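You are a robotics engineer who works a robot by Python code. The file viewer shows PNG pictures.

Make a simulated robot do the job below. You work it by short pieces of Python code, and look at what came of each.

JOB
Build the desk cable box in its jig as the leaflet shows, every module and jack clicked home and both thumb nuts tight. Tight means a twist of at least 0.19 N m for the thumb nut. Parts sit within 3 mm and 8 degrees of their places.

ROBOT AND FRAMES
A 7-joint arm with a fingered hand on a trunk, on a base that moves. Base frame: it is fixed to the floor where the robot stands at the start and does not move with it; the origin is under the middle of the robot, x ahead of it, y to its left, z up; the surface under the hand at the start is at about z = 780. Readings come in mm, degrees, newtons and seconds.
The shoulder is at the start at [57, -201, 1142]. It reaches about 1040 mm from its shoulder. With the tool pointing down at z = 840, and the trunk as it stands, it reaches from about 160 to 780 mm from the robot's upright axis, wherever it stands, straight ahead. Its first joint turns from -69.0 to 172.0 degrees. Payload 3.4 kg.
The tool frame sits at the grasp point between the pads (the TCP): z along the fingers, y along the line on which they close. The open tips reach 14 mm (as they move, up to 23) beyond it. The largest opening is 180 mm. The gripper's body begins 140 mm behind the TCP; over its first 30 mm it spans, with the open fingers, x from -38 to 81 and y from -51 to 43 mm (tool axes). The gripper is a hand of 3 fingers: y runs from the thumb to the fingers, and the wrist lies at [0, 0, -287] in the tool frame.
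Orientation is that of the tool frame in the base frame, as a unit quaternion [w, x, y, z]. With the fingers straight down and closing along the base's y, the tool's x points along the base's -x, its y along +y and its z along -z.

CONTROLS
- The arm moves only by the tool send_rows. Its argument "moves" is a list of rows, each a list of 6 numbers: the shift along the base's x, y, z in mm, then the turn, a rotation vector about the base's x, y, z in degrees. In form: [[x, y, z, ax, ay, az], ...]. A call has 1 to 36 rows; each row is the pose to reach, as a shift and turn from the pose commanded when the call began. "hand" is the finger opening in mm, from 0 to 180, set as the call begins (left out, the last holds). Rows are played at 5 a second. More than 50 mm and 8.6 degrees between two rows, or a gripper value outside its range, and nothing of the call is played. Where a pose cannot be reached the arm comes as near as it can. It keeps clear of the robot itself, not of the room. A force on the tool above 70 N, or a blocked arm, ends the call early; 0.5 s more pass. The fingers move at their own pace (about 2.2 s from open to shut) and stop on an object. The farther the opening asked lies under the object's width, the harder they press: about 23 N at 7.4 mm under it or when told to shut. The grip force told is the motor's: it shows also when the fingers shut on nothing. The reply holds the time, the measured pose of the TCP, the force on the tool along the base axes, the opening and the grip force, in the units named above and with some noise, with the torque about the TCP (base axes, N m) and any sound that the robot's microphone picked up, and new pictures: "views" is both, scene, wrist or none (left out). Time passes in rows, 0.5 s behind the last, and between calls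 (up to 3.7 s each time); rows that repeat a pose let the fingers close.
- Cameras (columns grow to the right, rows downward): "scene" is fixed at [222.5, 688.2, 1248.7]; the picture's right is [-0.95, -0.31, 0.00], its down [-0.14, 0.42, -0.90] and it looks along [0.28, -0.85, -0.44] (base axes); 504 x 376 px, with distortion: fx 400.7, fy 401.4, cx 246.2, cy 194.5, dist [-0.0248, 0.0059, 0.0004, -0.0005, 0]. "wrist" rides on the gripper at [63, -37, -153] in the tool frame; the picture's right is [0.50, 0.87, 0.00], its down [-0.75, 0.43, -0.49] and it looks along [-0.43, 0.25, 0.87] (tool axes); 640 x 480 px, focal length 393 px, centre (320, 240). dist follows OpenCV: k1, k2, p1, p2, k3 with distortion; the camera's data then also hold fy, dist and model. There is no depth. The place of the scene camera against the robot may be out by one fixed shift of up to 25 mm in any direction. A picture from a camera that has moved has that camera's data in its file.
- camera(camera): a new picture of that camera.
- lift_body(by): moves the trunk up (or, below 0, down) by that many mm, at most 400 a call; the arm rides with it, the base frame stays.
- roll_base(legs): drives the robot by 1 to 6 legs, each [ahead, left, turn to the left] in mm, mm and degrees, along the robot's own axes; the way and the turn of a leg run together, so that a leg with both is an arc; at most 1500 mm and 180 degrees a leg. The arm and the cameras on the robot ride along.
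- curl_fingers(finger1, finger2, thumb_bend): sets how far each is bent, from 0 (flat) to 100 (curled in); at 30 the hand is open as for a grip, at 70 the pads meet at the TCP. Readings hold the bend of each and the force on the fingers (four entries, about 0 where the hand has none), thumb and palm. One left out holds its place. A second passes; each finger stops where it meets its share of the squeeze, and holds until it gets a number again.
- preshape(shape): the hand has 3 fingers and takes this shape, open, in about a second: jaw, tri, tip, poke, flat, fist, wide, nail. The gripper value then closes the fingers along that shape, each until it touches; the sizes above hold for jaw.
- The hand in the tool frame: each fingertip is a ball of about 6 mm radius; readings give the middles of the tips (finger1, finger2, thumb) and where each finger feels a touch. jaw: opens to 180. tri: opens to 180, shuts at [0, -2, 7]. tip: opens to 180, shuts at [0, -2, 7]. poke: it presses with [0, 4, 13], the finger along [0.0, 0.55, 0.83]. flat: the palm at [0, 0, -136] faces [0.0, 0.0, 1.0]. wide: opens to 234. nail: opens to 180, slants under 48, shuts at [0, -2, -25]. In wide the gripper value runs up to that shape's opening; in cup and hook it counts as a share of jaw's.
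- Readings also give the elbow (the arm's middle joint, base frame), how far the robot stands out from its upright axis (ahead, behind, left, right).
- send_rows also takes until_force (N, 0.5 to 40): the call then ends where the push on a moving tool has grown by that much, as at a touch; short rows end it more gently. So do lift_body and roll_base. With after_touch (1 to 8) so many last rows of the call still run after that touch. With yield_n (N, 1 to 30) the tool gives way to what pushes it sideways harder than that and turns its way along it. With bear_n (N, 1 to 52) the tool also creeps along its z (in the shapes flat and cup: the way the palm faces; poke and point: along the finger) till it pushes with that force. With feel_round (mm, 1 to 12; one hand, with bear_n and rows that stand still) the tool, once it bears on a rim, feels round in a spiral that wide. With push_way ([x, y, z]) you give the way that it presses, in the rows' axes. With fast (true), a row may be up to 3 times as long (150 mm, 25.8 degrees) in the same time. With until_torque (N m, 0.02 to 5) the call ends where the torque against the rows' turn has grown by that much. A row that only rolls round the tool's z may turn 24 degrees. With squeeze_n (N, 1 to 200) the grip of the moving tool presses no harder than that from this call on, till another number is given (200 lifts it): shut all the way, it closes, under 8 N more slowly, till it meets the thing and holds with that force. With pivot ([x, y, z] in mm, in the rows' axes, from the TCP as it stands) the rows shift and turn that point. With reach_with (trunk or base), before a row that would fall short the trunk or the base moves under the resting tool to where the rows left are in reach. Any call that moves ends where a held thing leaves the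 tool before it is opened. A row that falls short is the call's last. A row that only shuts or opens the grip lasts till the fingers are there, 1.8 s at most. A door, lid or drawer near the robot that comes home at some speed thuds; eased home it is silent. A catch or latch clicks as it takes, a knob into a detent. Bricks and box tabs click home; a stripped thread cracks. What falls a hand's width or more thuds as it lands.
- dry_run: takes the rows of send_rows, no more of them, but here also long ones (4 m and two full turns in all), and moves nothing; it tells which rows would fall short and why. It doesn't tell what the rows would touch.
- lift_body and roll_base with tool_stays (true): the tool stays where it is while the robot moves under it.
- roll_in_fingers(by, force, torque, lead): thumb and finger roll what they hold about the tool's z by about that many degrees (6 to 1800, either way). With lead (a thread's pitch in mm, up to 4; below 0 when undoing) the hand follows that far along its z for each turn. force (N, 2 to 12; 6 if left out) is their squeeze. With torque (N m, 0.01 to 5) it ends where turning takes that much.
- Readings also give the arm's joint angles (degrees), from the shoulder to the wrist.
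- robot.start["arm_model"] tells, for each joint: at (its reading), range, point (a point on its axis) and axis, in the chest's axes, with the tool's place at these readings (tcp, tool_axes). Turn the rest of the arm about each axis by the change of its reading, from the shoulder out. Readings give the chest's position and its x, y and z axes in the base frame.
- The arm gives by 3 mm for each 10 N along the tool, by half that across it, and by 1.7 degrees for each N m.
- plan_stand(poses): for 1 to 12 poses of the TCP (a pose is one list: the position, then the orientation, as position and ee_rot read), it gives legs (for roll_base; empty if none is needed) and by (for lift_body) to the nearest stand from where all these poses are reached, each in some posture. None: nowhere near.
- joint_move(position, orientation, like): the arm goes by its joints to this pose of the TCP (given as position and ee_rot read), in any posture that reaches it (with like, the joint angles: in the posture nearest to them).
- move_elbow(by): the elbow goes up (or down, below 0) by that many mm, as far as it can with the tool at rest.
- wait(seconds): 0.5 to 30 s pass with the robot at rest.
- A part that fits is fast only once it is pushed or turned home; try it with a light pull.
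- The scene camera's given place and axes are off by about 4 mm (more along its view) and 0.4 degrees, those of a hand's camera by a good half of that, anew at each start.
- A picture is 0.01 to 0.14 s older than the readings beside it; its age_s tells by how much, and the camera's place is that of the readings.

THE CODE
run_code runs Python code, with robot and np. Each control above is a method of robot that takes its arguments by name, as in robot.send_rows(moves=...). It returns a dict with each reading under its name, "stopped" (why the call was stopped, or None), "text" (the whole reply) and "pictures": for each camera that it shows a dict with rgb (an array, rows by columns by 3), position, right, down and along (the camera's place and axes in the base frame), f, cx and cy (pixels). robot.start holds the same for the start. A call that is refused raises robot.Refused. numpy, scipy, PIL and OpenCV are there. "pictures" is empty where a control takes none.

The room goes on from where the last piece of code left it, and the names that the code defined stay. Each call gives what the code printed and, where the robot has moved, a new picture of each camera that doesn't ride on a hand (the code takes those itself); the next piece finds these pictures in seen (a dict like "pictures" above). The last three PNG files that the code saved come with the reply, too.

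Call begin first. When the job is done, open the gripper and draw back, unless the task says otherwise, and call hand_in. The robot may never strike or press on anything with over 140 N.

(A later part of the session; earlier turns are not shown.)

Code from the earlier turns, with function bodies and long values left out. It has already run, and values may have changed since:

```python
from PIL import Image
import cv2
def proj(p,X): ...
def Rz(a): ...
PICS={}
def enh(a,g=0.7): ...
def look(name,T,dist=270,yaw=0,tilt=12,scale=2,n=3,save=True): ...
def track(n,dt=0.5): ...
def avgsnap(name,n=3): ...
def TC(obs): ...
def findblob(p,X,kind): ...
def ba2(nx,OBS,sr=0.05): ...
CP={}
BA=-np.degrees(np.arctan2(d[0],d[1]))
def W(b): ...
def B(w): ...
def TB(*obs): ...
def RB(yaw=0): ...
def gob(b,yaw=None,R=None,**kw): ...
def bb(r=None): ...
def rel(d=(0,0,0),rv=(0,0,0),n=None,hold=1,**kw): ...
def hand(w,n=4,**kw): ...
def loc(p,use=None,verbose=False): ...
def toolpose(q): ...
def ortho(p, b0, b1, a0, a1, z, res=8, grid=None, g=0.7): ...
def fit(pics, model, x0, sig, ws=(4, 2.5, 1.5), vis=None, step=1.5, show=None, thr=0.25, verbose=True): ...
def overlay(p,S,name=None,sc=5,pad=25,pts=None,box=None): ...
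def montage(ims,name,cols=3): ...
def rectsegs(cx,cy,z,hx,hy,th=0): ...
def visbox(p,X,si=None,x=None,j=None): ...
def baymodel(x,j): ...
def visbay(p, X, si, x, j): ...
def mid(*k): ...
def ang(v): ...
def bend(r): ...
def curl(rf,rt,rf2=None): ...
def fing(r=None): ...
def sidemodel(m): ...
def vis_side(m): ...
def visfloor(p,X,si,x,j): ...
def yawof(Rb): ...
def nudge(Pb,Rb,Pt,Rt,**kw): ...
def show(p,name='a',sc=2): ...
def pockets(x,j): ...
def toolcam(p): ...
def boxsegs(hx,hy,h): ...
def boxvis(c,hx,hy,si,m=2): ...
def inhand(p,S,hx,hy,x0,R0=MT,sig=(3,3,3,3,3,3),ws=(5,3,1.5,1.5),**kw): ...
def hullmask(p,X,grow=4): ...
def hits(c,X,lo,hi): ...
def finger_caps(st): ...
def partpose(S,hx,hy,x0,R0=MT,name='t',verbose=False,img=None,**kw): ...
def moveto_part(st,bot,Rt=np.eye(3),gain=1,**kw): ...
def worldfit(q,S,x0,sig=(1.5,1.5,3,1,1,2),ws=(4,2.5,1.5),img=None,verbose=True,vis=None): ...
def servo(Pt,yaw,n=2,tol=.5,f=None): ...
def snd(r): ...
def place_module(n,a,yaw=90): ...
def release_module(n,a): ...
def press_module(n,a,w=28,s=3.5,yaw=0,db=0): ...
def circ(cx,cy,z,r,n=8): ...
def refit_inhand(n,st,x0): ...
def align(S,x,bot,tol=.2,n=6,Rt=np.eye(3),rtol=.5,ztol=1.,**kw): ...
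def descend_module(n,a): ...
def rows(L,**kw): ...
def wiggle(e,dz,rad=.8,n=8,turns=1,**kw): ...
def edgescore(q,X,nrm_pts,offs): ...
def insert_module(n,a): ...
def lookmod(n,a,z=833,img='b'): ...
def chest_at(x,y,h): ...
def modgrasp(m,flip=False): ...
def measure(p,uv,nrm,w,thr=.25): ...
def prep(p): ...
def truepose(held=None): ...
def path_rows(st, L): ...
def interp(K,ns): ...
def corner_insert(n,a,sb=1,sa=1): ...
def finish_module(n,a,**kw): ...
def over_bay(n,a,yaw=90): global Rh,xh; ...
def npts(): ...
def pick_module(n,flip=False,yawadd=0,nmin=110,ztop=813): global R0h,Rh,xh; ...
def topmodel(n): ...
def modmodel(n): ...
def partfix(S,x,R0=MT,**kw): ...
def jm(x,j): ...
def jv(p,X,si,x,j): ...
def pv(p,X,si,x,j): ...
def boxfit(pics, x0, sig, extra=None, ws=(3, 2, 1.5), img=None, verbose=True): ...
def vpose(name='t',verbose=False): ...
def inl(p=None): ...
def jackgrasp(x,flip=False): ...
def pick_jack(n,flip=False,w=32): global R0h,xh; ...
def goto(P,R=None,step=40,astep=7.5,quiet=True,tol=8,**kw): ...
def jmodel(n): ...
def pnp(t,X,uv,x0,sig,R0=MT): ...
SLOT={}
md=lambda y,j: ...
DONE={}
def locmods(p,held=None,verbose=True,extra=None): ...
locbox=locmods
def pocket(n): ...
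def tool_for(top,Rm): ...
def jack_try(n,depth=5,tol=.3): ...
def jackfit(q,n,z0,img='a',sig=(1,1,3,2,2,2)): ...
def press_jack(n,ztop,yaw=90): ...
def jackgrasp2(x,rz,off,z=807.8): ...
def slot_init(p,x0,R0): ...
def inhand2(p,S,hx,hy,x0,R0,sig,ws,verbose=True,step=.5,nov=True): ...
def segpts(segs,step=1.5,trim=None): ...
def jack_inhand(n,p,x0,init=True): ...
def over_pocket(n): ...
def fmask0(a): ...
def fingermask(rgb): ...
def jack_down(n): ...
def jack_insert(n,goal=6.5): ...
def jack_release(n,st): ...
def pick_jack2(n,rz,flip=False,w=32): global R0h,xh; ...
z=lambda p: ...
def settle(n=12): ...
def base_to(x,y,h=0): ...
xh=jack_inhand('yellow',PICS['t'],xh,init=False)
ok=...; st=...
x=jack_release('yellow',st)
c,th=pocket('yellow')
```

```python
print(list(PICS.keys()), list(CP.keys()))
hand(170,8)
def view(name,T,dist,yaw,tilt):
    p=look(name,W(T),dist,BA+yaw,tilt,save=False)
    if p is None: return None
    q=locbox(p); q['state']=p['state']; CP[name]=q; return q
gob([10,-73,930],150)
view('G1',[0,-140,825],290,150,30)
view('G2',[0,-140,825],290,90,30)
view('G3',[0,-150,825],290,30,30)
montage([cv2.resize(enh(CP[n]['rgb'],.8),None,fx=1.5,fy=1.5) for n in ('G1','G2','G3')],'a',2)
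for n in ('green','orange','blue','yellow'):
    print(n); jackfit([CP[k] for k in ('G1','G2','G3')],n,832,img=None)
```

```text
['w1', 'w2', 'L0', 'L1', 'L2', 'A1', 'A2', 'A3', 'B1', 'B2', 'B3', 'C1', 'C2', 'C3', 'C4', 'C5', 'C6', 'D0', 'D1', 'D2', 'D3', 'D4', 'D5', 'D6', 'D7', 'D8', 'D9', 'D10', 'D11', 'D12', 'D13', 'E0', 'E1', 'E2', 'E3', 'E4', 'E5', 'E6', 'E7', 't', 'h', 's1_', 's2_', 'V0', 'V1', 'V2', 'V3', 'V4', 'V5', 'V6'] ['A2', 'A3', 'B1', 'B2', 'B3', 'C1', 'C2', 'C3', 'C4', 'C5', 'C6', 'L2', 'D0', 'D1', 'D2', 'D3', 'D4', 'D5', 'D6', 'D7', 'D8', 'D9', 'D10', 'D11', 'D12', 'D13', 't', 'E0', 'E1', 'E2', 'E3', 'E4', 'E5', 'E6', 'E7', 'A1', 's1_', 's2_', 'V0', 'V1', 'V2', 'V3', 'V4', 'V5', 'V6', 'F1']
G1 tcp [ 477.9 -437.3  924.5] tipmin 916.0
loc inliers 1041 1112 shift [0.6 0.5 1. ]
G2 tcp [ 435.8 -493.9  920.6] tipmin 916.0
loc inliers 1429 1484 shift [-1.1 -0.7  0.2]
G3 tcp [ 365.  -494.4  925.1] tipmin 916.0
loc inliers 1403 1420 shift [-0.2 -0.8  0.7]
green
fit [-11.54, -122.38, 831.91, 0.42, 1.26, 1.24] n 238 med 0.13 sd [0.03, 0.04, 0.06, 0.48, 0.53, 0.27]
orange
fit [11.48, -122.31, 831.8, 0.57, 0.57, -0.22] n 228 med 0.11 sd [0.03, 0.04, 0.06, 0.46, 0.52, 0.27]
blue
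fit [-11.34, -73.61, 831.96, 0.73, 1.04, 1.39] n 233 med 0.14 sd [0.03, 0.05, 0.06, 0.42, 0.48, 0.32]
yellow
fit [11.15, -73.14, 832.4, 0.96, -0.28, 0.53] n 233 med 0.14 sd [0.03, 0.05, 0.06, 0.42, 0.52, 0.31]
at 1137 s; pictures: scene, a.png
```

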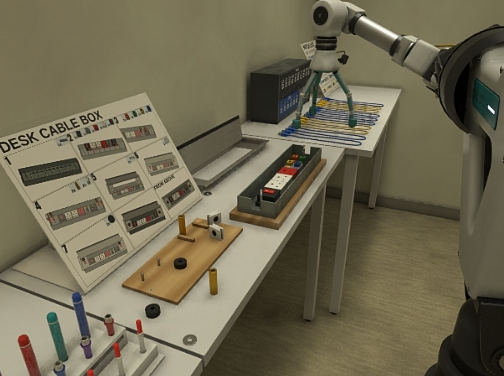

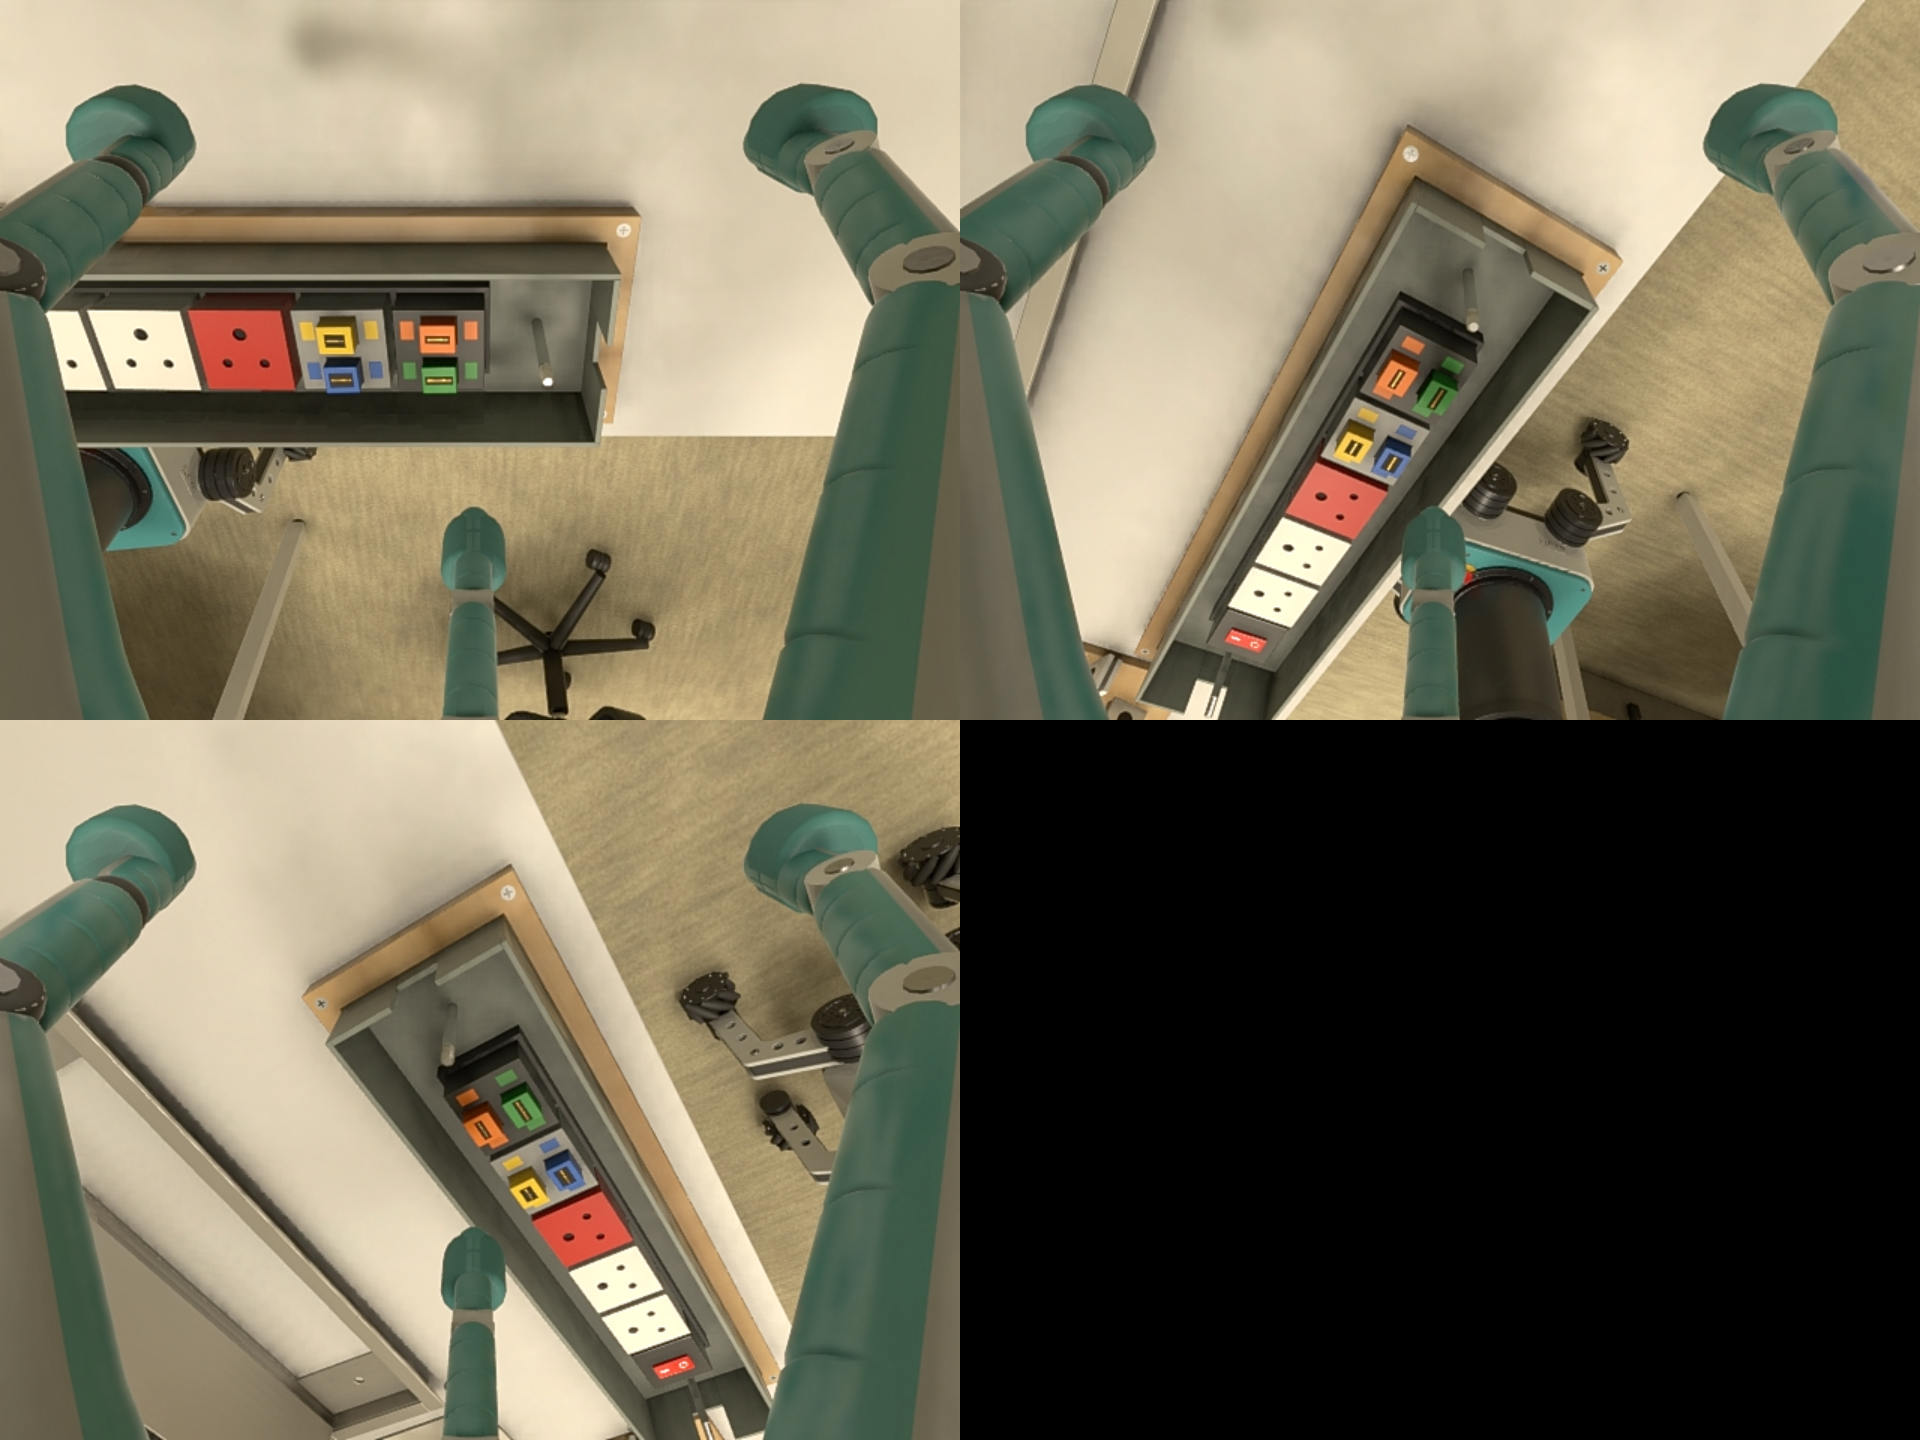

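```python
for k,n in zip('abc',('L0','L1','L2')):
    Image.fromarray(cv2.resize(enh(PICS[n]['rgb'],.9),None,fx=2.5,fy=2.5,interpolation=cv2.INTER_CUBIC)).save(k+'.png')
```

```text
at 1137 s; pictures: a.png, b.png, c.png
```

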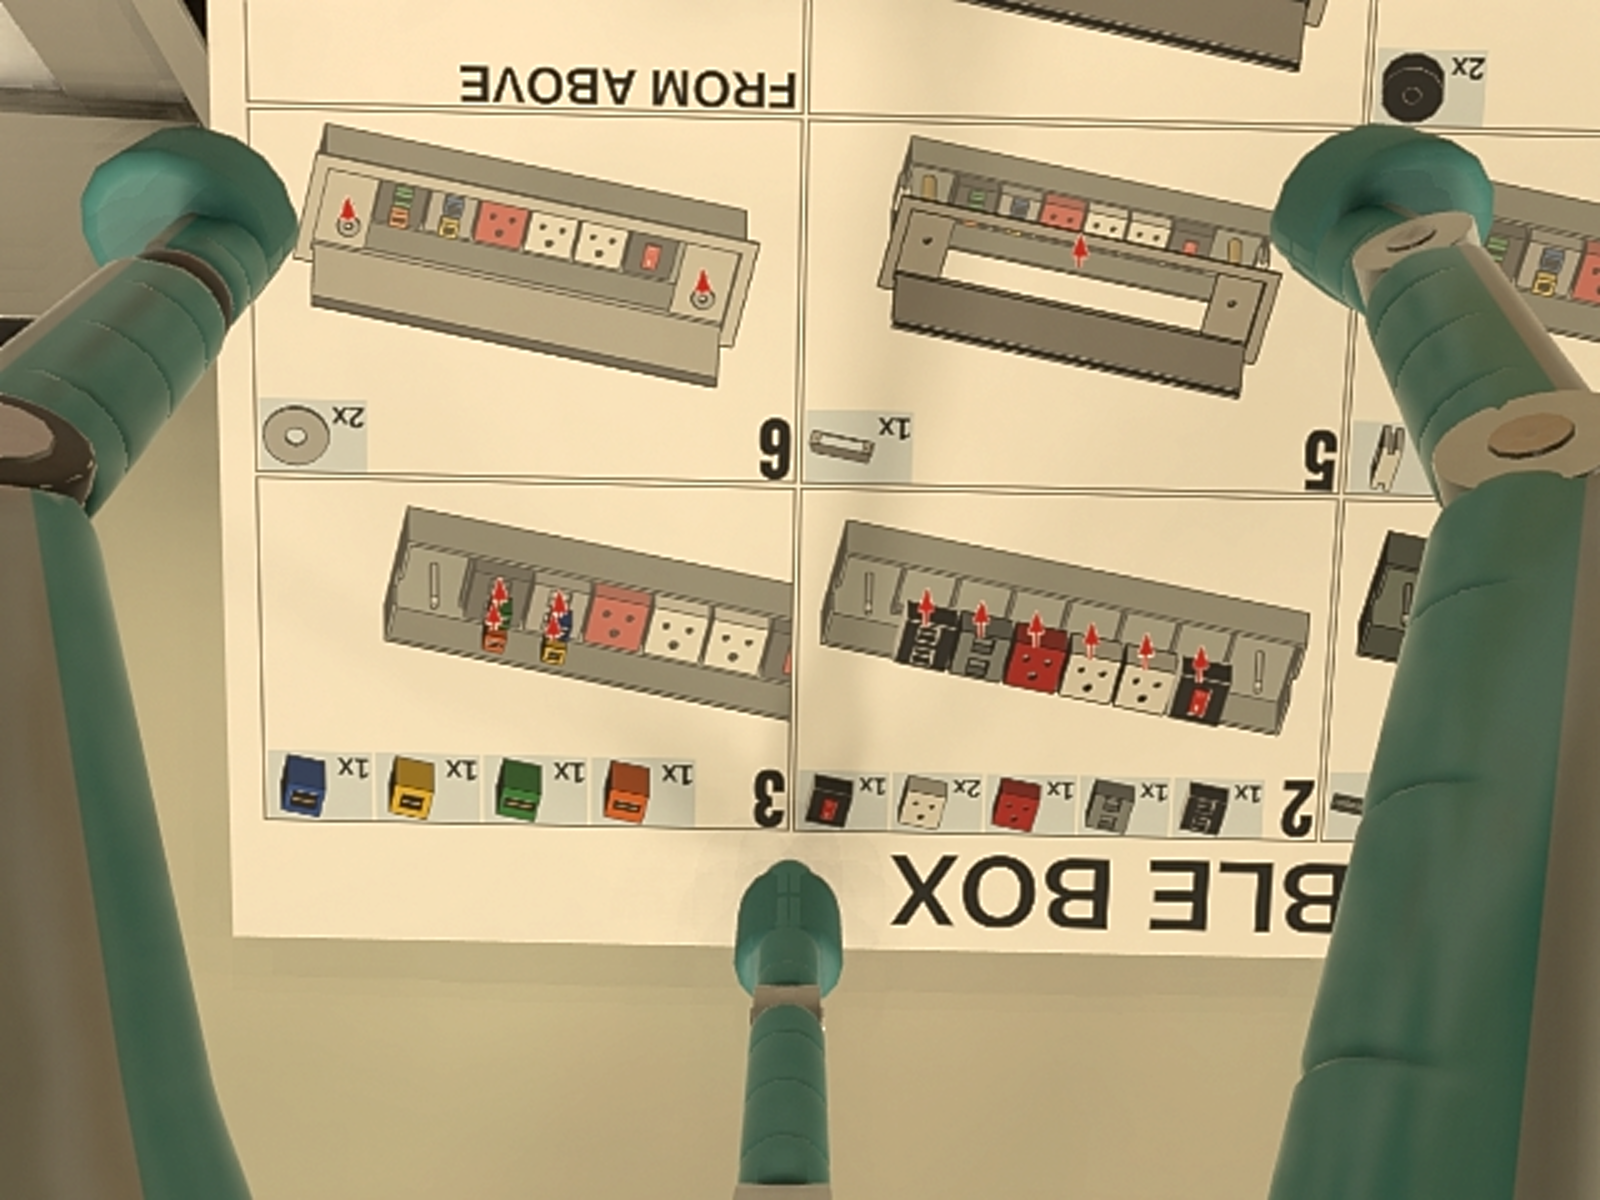

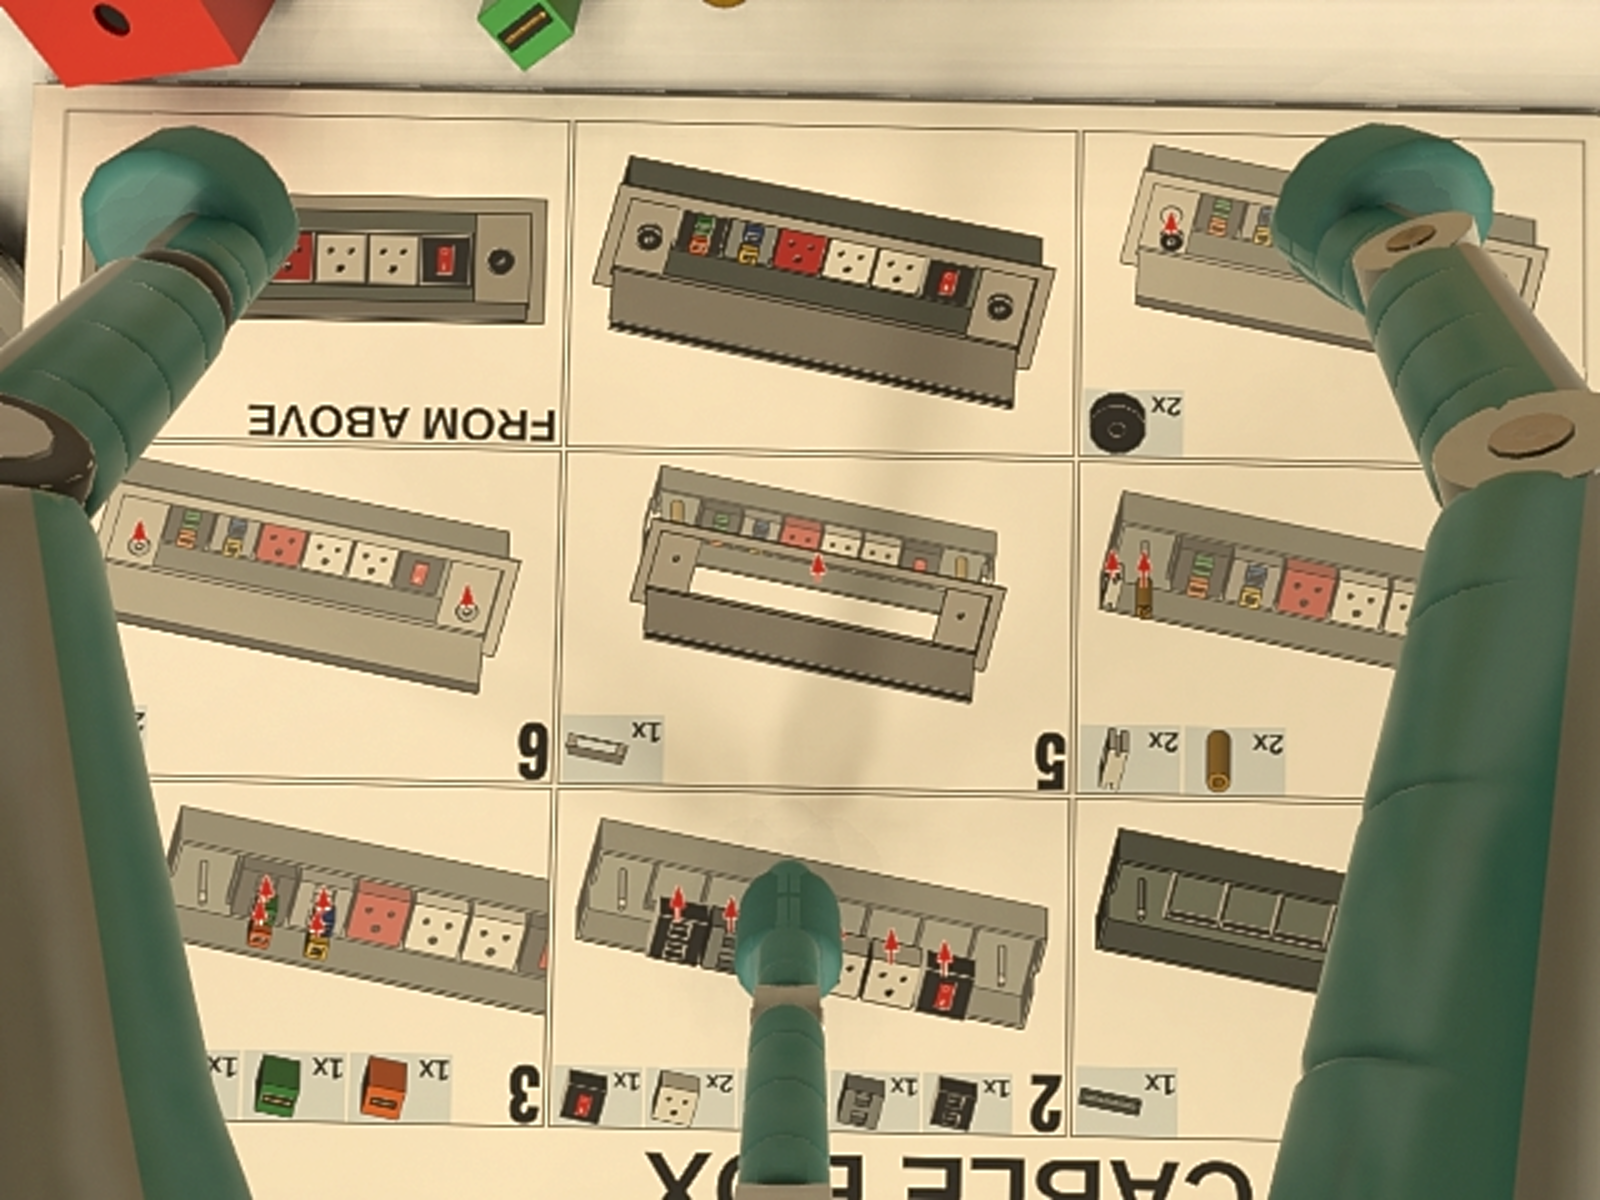

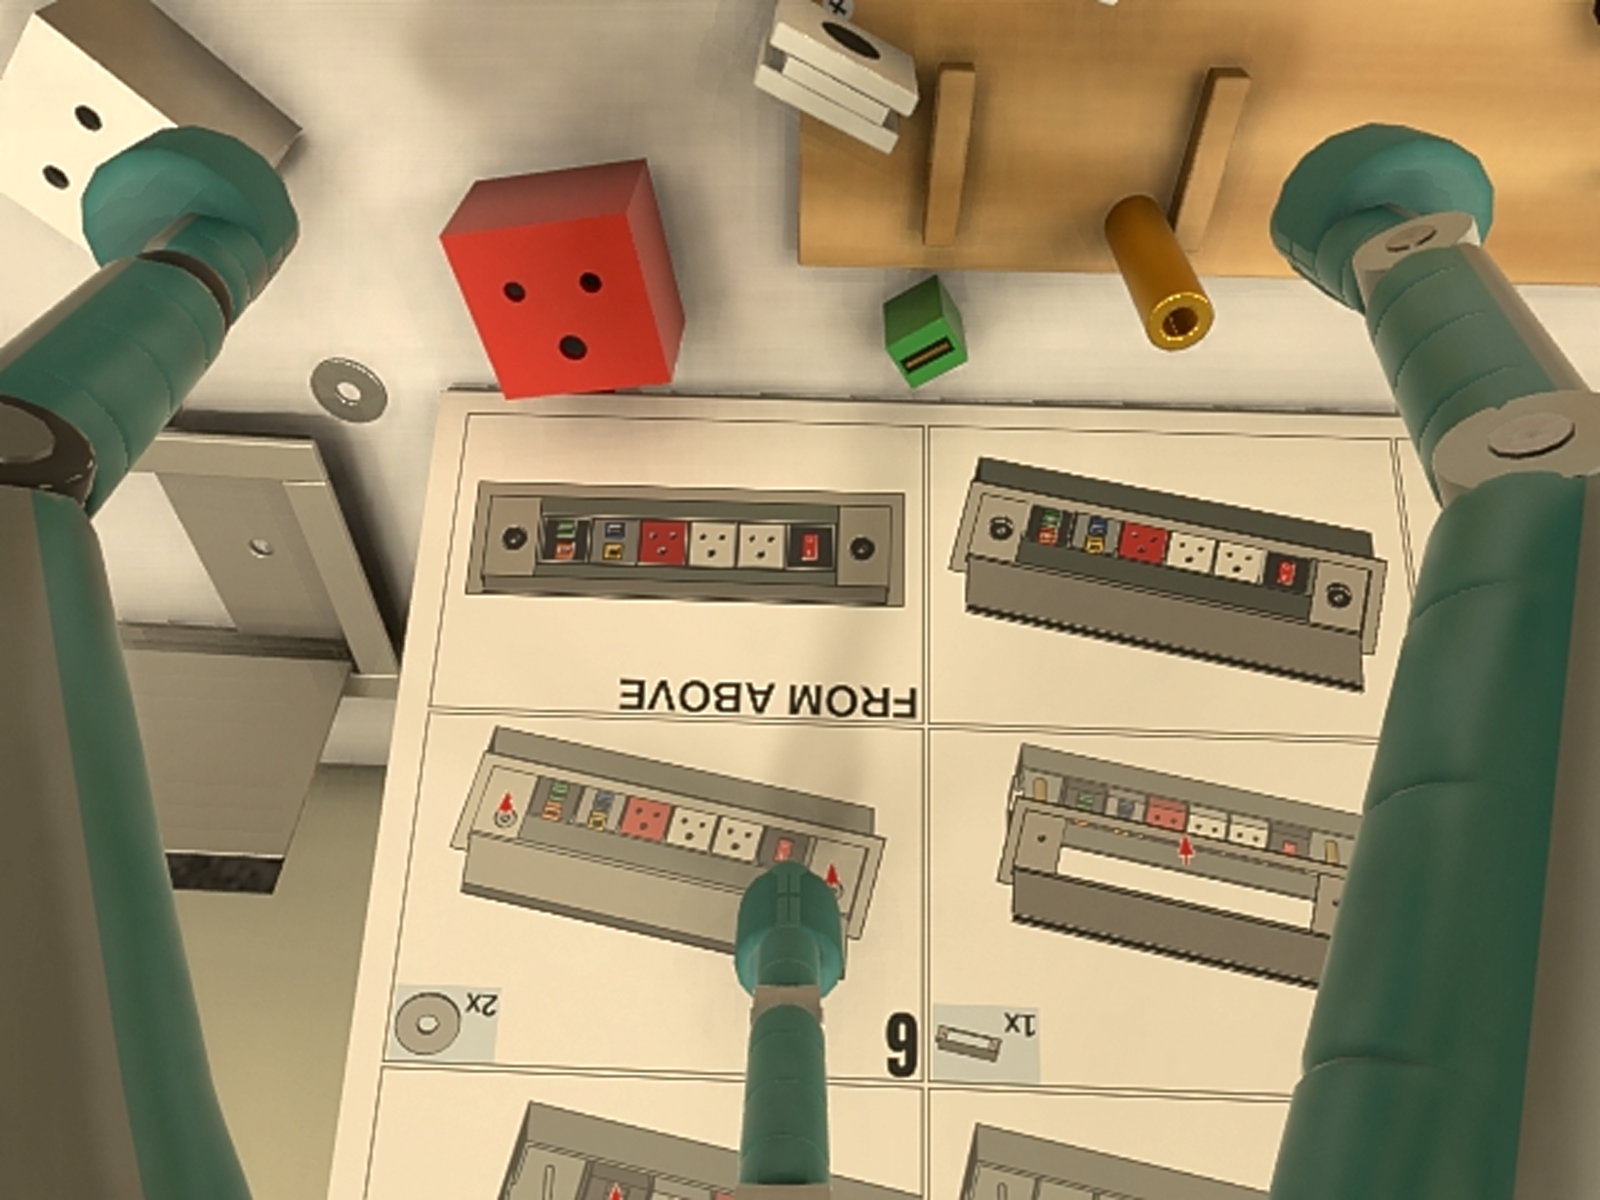

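```python
gob([-20,100,940],30)
view('G4',[0,175,825],290,30,30)
view('G5',[0,175,825],290,90,30)
hand(130,4)
def view2(name,T,dist,yaw,tilt):
    p=look(name,W(T),dist,BA+yaw,tilt,save=False)
    if p is None: return None
    q=loc(p,verbose=True); q['state']=p['state']; CP[name]=q; return q
view2('G6',[65,285,800],290,90,25)
view2('G7',[65,285,800],290,30,28)
view2('G8',[65,285,800],290,-25,28)
montage([cv2.resize(enh(CP[n]['rgb'],.8),None,fx=1.5,fy=1.5) for n in ('G4','G5')],'a',2)
montage([cv2.resize(enh(CP[n]['rgb'],.8),None,fx=1.5,fy=1.5) for n in ('G6','G7','G8') if n in CP],'b',2)
```

```text
G4 tcp [ 403.7 -171.7  925.8] tipmin 916.0
loc inliers 653 677 shift [-0.9 -0.8  0.1]
G5 tcp [ 472.3 -180.6  923.6] tipmin 916.0
loc inliers 663 680 shift [ 0.4 -1.5 -0.8]
G6 tcp [548.2 -71.9 901.6] tipmin 889.0
loc ['s3'] [ 1.4 -0.4 -0.2] res 0.00
G7 tcp [483.  -67.3 901. ] tipmin 891.0
G8 tcp [456.8 -13.  899.9] tipmin 891.0
loc ['s3', 's4'] [-0.6 -0.1  0.1] res 0.09
at 1154 s; pictures: scene, a.png, b.png
```

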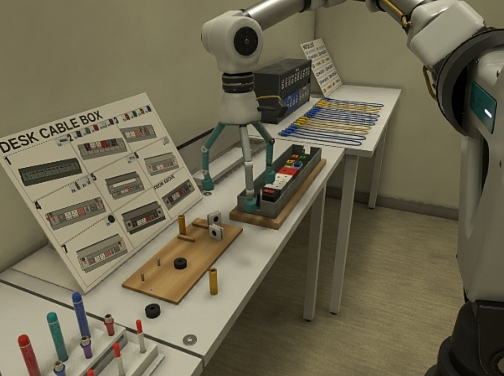

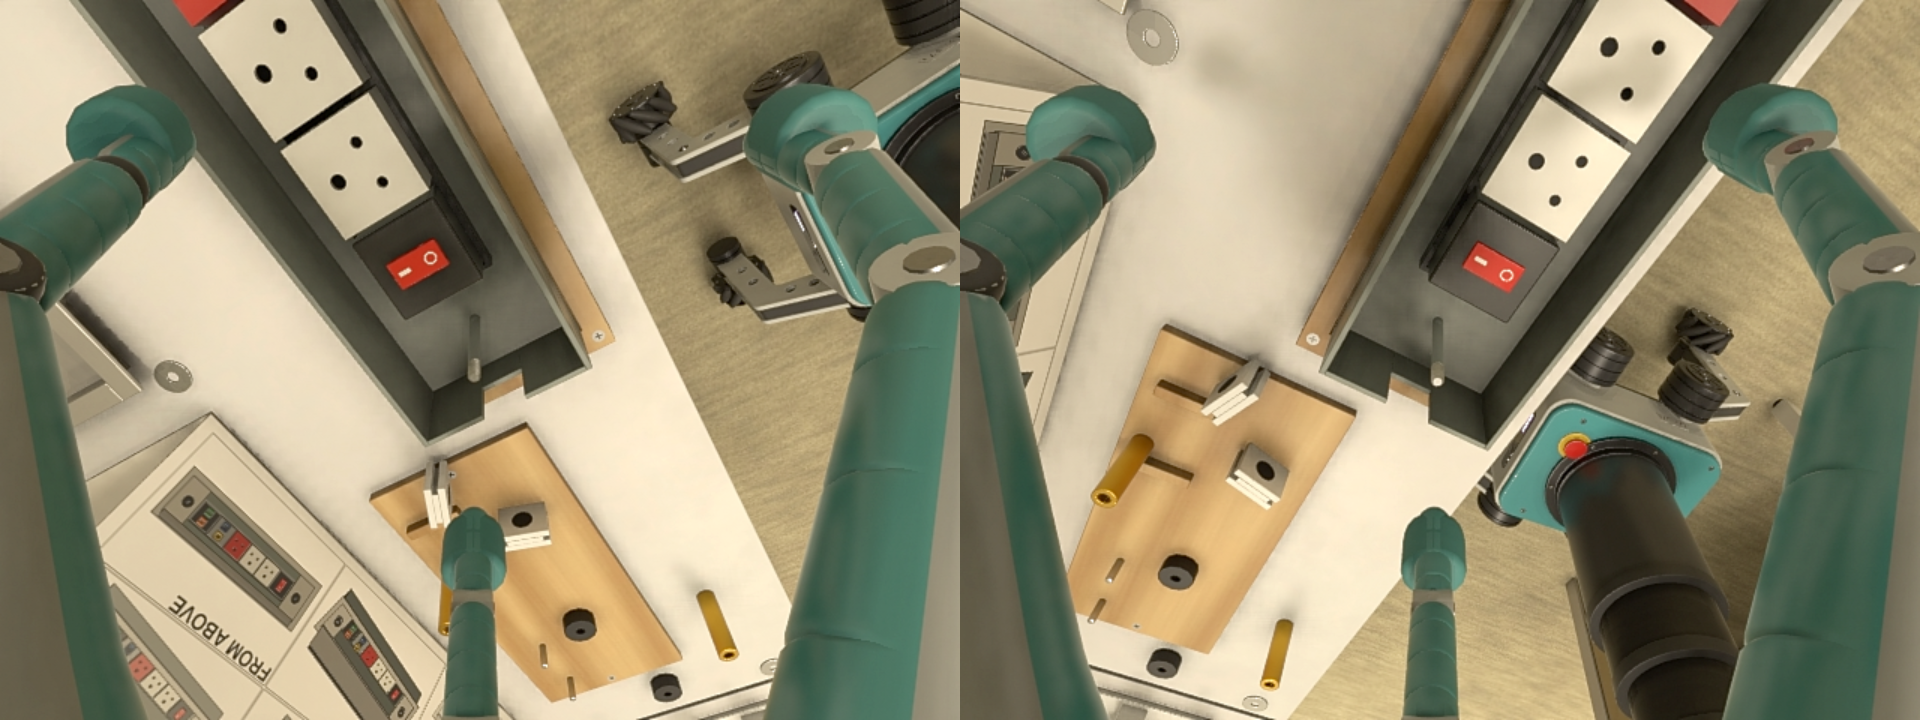

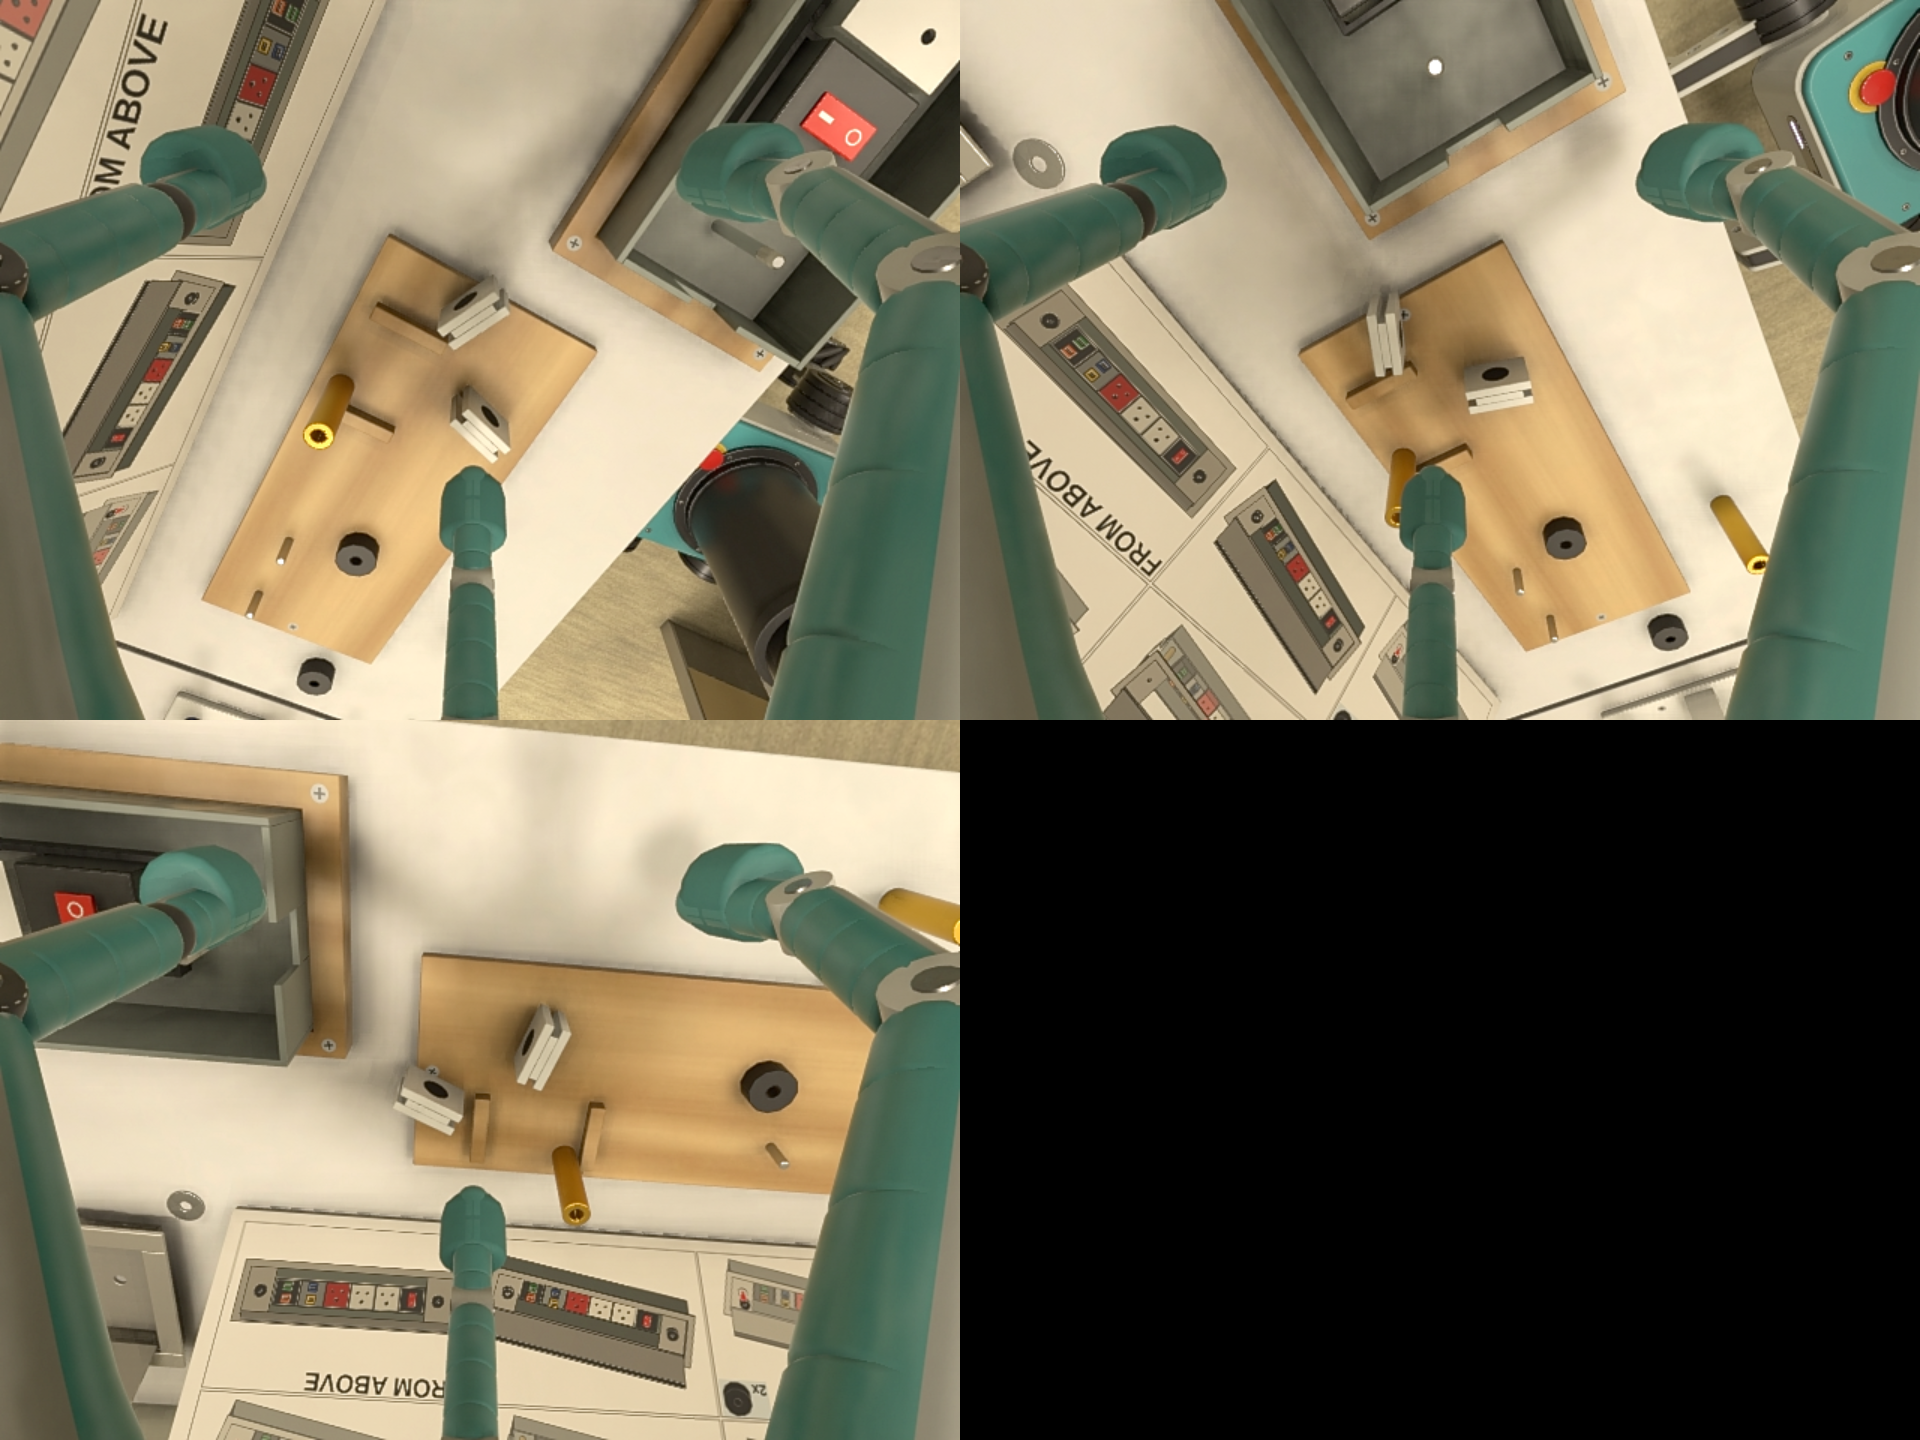

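```python
for n in ('G6','G7','G8'):
    q=locbox(PICS[n]); q['state']=PICS[n]['state']; CP[n]=q
def crop(p,X,r=40,sc=6,g=.9):
    u=proj(p,W(X)); x0=int(np.clip(u[0]-r,0,640-2*r)); y0=int(np.clip(u[1]-r,0,480-2*r))
    return cv2.resize(enh(p['rgb'][y0:y0+2*r,x0:x0+2*r],g),None,fx=sc,fy=sc,interpolation=cv2.INTER_CUBIC)
montage([crop(CP[n],X,36,8) for X in ([80,263,802],[50,303,802]) for n in ('G6','G7','G8')],'a',3)
montage([ortho(CP[n],25,105,240,325,815,res=7,grid=10,g=1) for n in ('G6','G7','G8')],'b',3)
```

```text
loc inliers 191 216 shift [ 1.3 -0.4  0.3]
loc inliers 148 159 shift [ 0.7 -0.8 -0.3]
loc inliers 230 249 shift [-0.2 -0.3 -0.1]
at 1154 s; pictures: a.png, b.png
```

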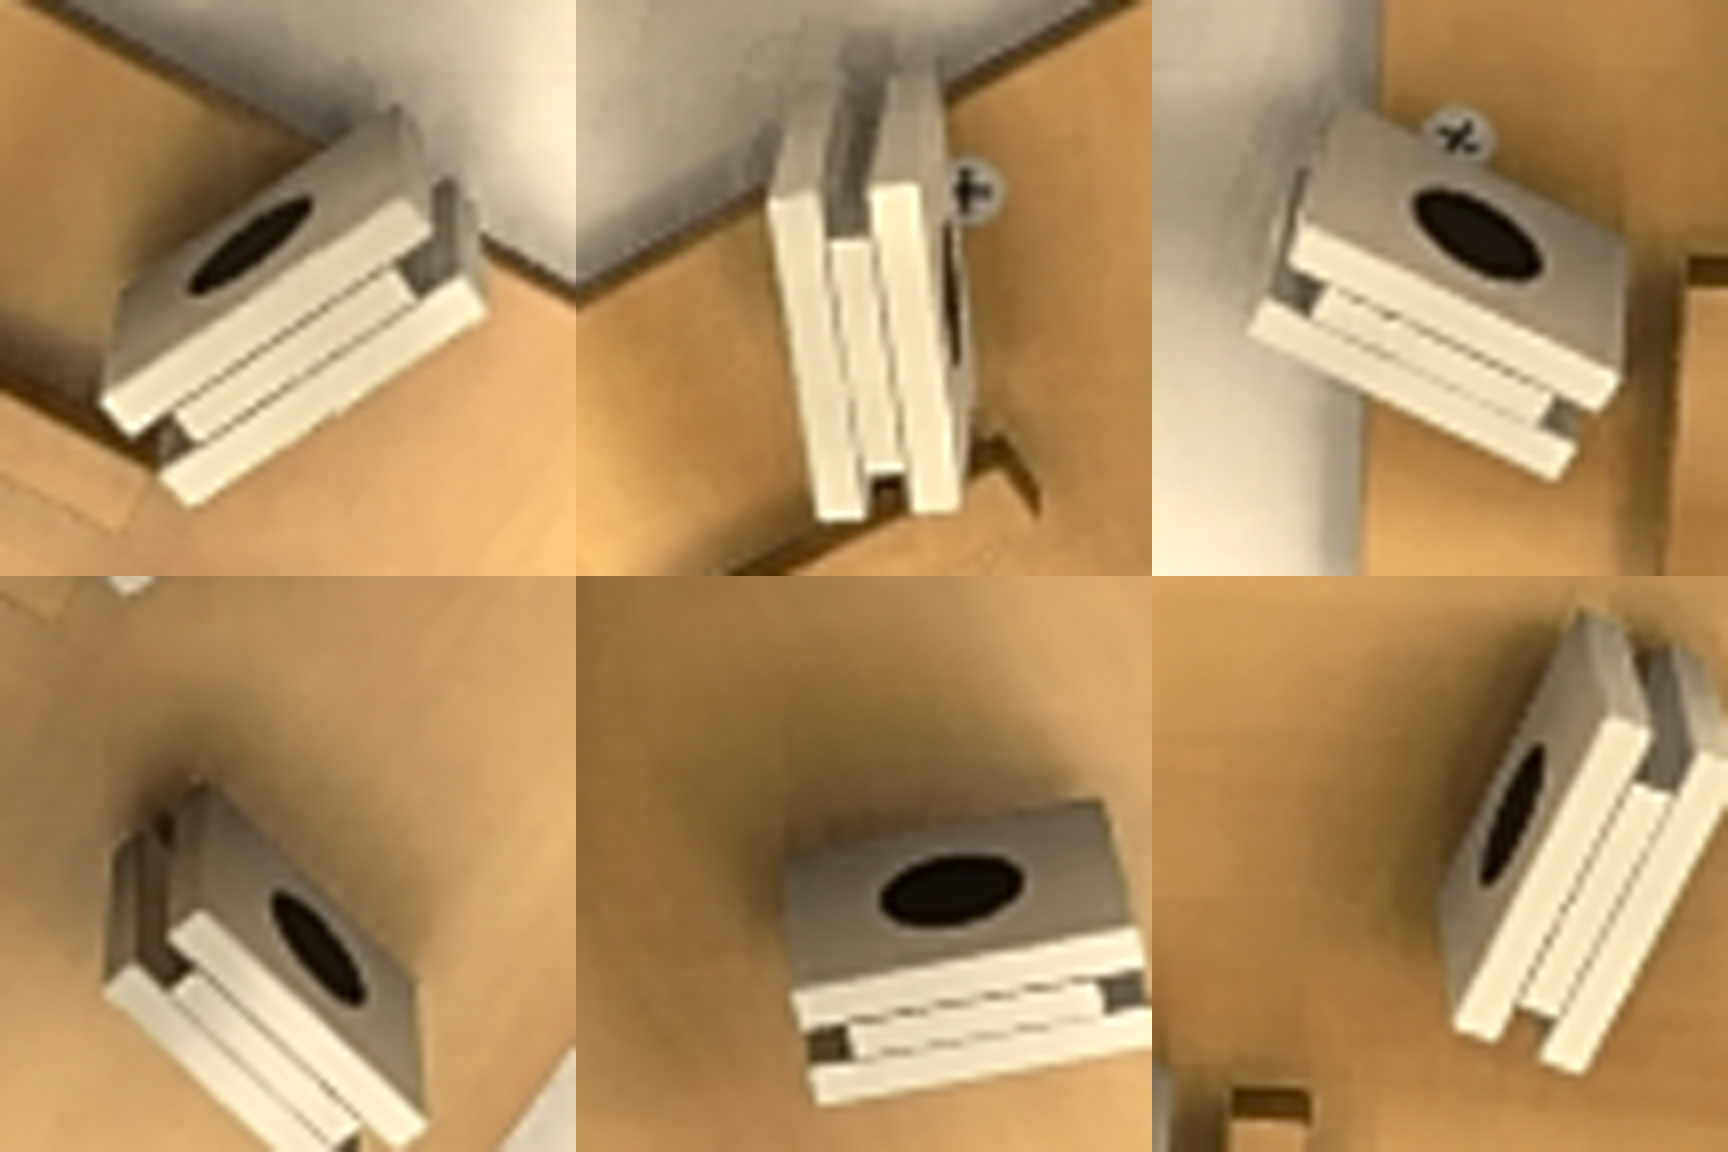

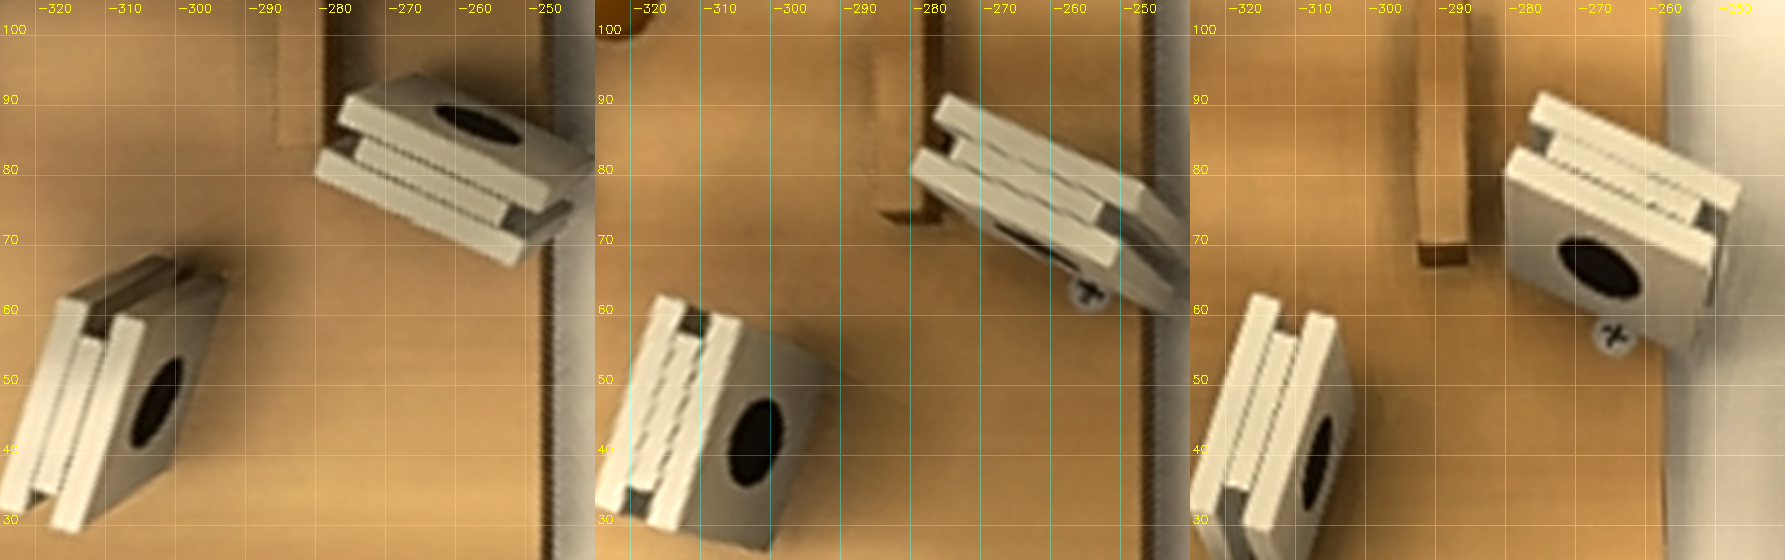

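```python
def gsegs(hw,ht,hg,hc,H):
    S=list(boxsegs(hw,ht,H))
    # replace the two short top/bottom edges by flange pieces
    top=[]
    for sx in(1,-1):
        for sy in (1,-1):
            top.append([[sx*hw,sy*ht,0],[sx*hw,sy*hg,0]]); top.append([[sx*hw,sy*hg,0],[sx*hc,sy*hg,0]])
        top.append([[sx*hc,hg,0],[sx*hc,-hg,0]])
    S[1]=np.array([[-hw,ht,0],[-hw,ht-.5,0]]); S[3]=np.array([[hw,-ht,0],[hw,-ht+.5,0]])
    S[5]=np.array([[-hw,ht,-H],[-hw,hg,-H]]); S[7]=np.array([[hw,-ht,-H],[hw,-hg,-H]])
    return np.concatenate([np.array(S),np.array(top,float)])
def gfit(pics,x0,sig,ws=(3,2,1.5),img=None,verbose=True):
    md=lambda x,j:W(gsegs(*x[4:9])@Rz(x[2]).T+[x[0],x[1],x[3]])
    vis=lambda p,X,si,x,j:boxvis(Rz(-x[2])@(B(p['position'])-[x[0],x[1],x[3]]),x[4],x[5],si,8)
    x=fit(pics,md,x0,sig,ws=ws,vis=vis,step=.8,verbose=verbose)
    S=md(x,0)
    if img: montage([overlay(p,S[vis(p,None,np.arange(len(S)),x,0)],None,sc=8,pad=10,pts=fit.data[j][2]) for j,p in enumerate(pics)],img,3)
    return x
pp=[CP[n] for n in ('G6','G7','G8')]
g1=gfit(pp,[79.3,263.3,66,815.3,16,6.2,2,11.8,28.3],[1,1,2,1,.5,.5,.5,.5,1],img='a')
g2=gfit(pp,[45.8,315,-17.5,815.3,16,6.2,2,11.8,28.3],[1,1,2,1,.5,.5,.5,.5,1],img='b')
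```

```text
fit [79.2, 263.2, 65.0, 815.28, 15.76, 6.4, 2.05, 11.53, 25.44] n 593 med 0.16 sd [0.02, 0.03, 0.08, 0.04, 0.03, 0.02, 0.05, 0.08, 0.13]
fit [45.91, 314.78, -17.76, 815.25, 15.77, 6.33, 2.05, 11.56, 26.04] n 605 med 0.11 sd [0.02, 0.03, 0.08, 0.06, 0.03, 0.02, 0.05, 0.09, 0.13]
at 1154 s; pictures: a.png, b.png
```

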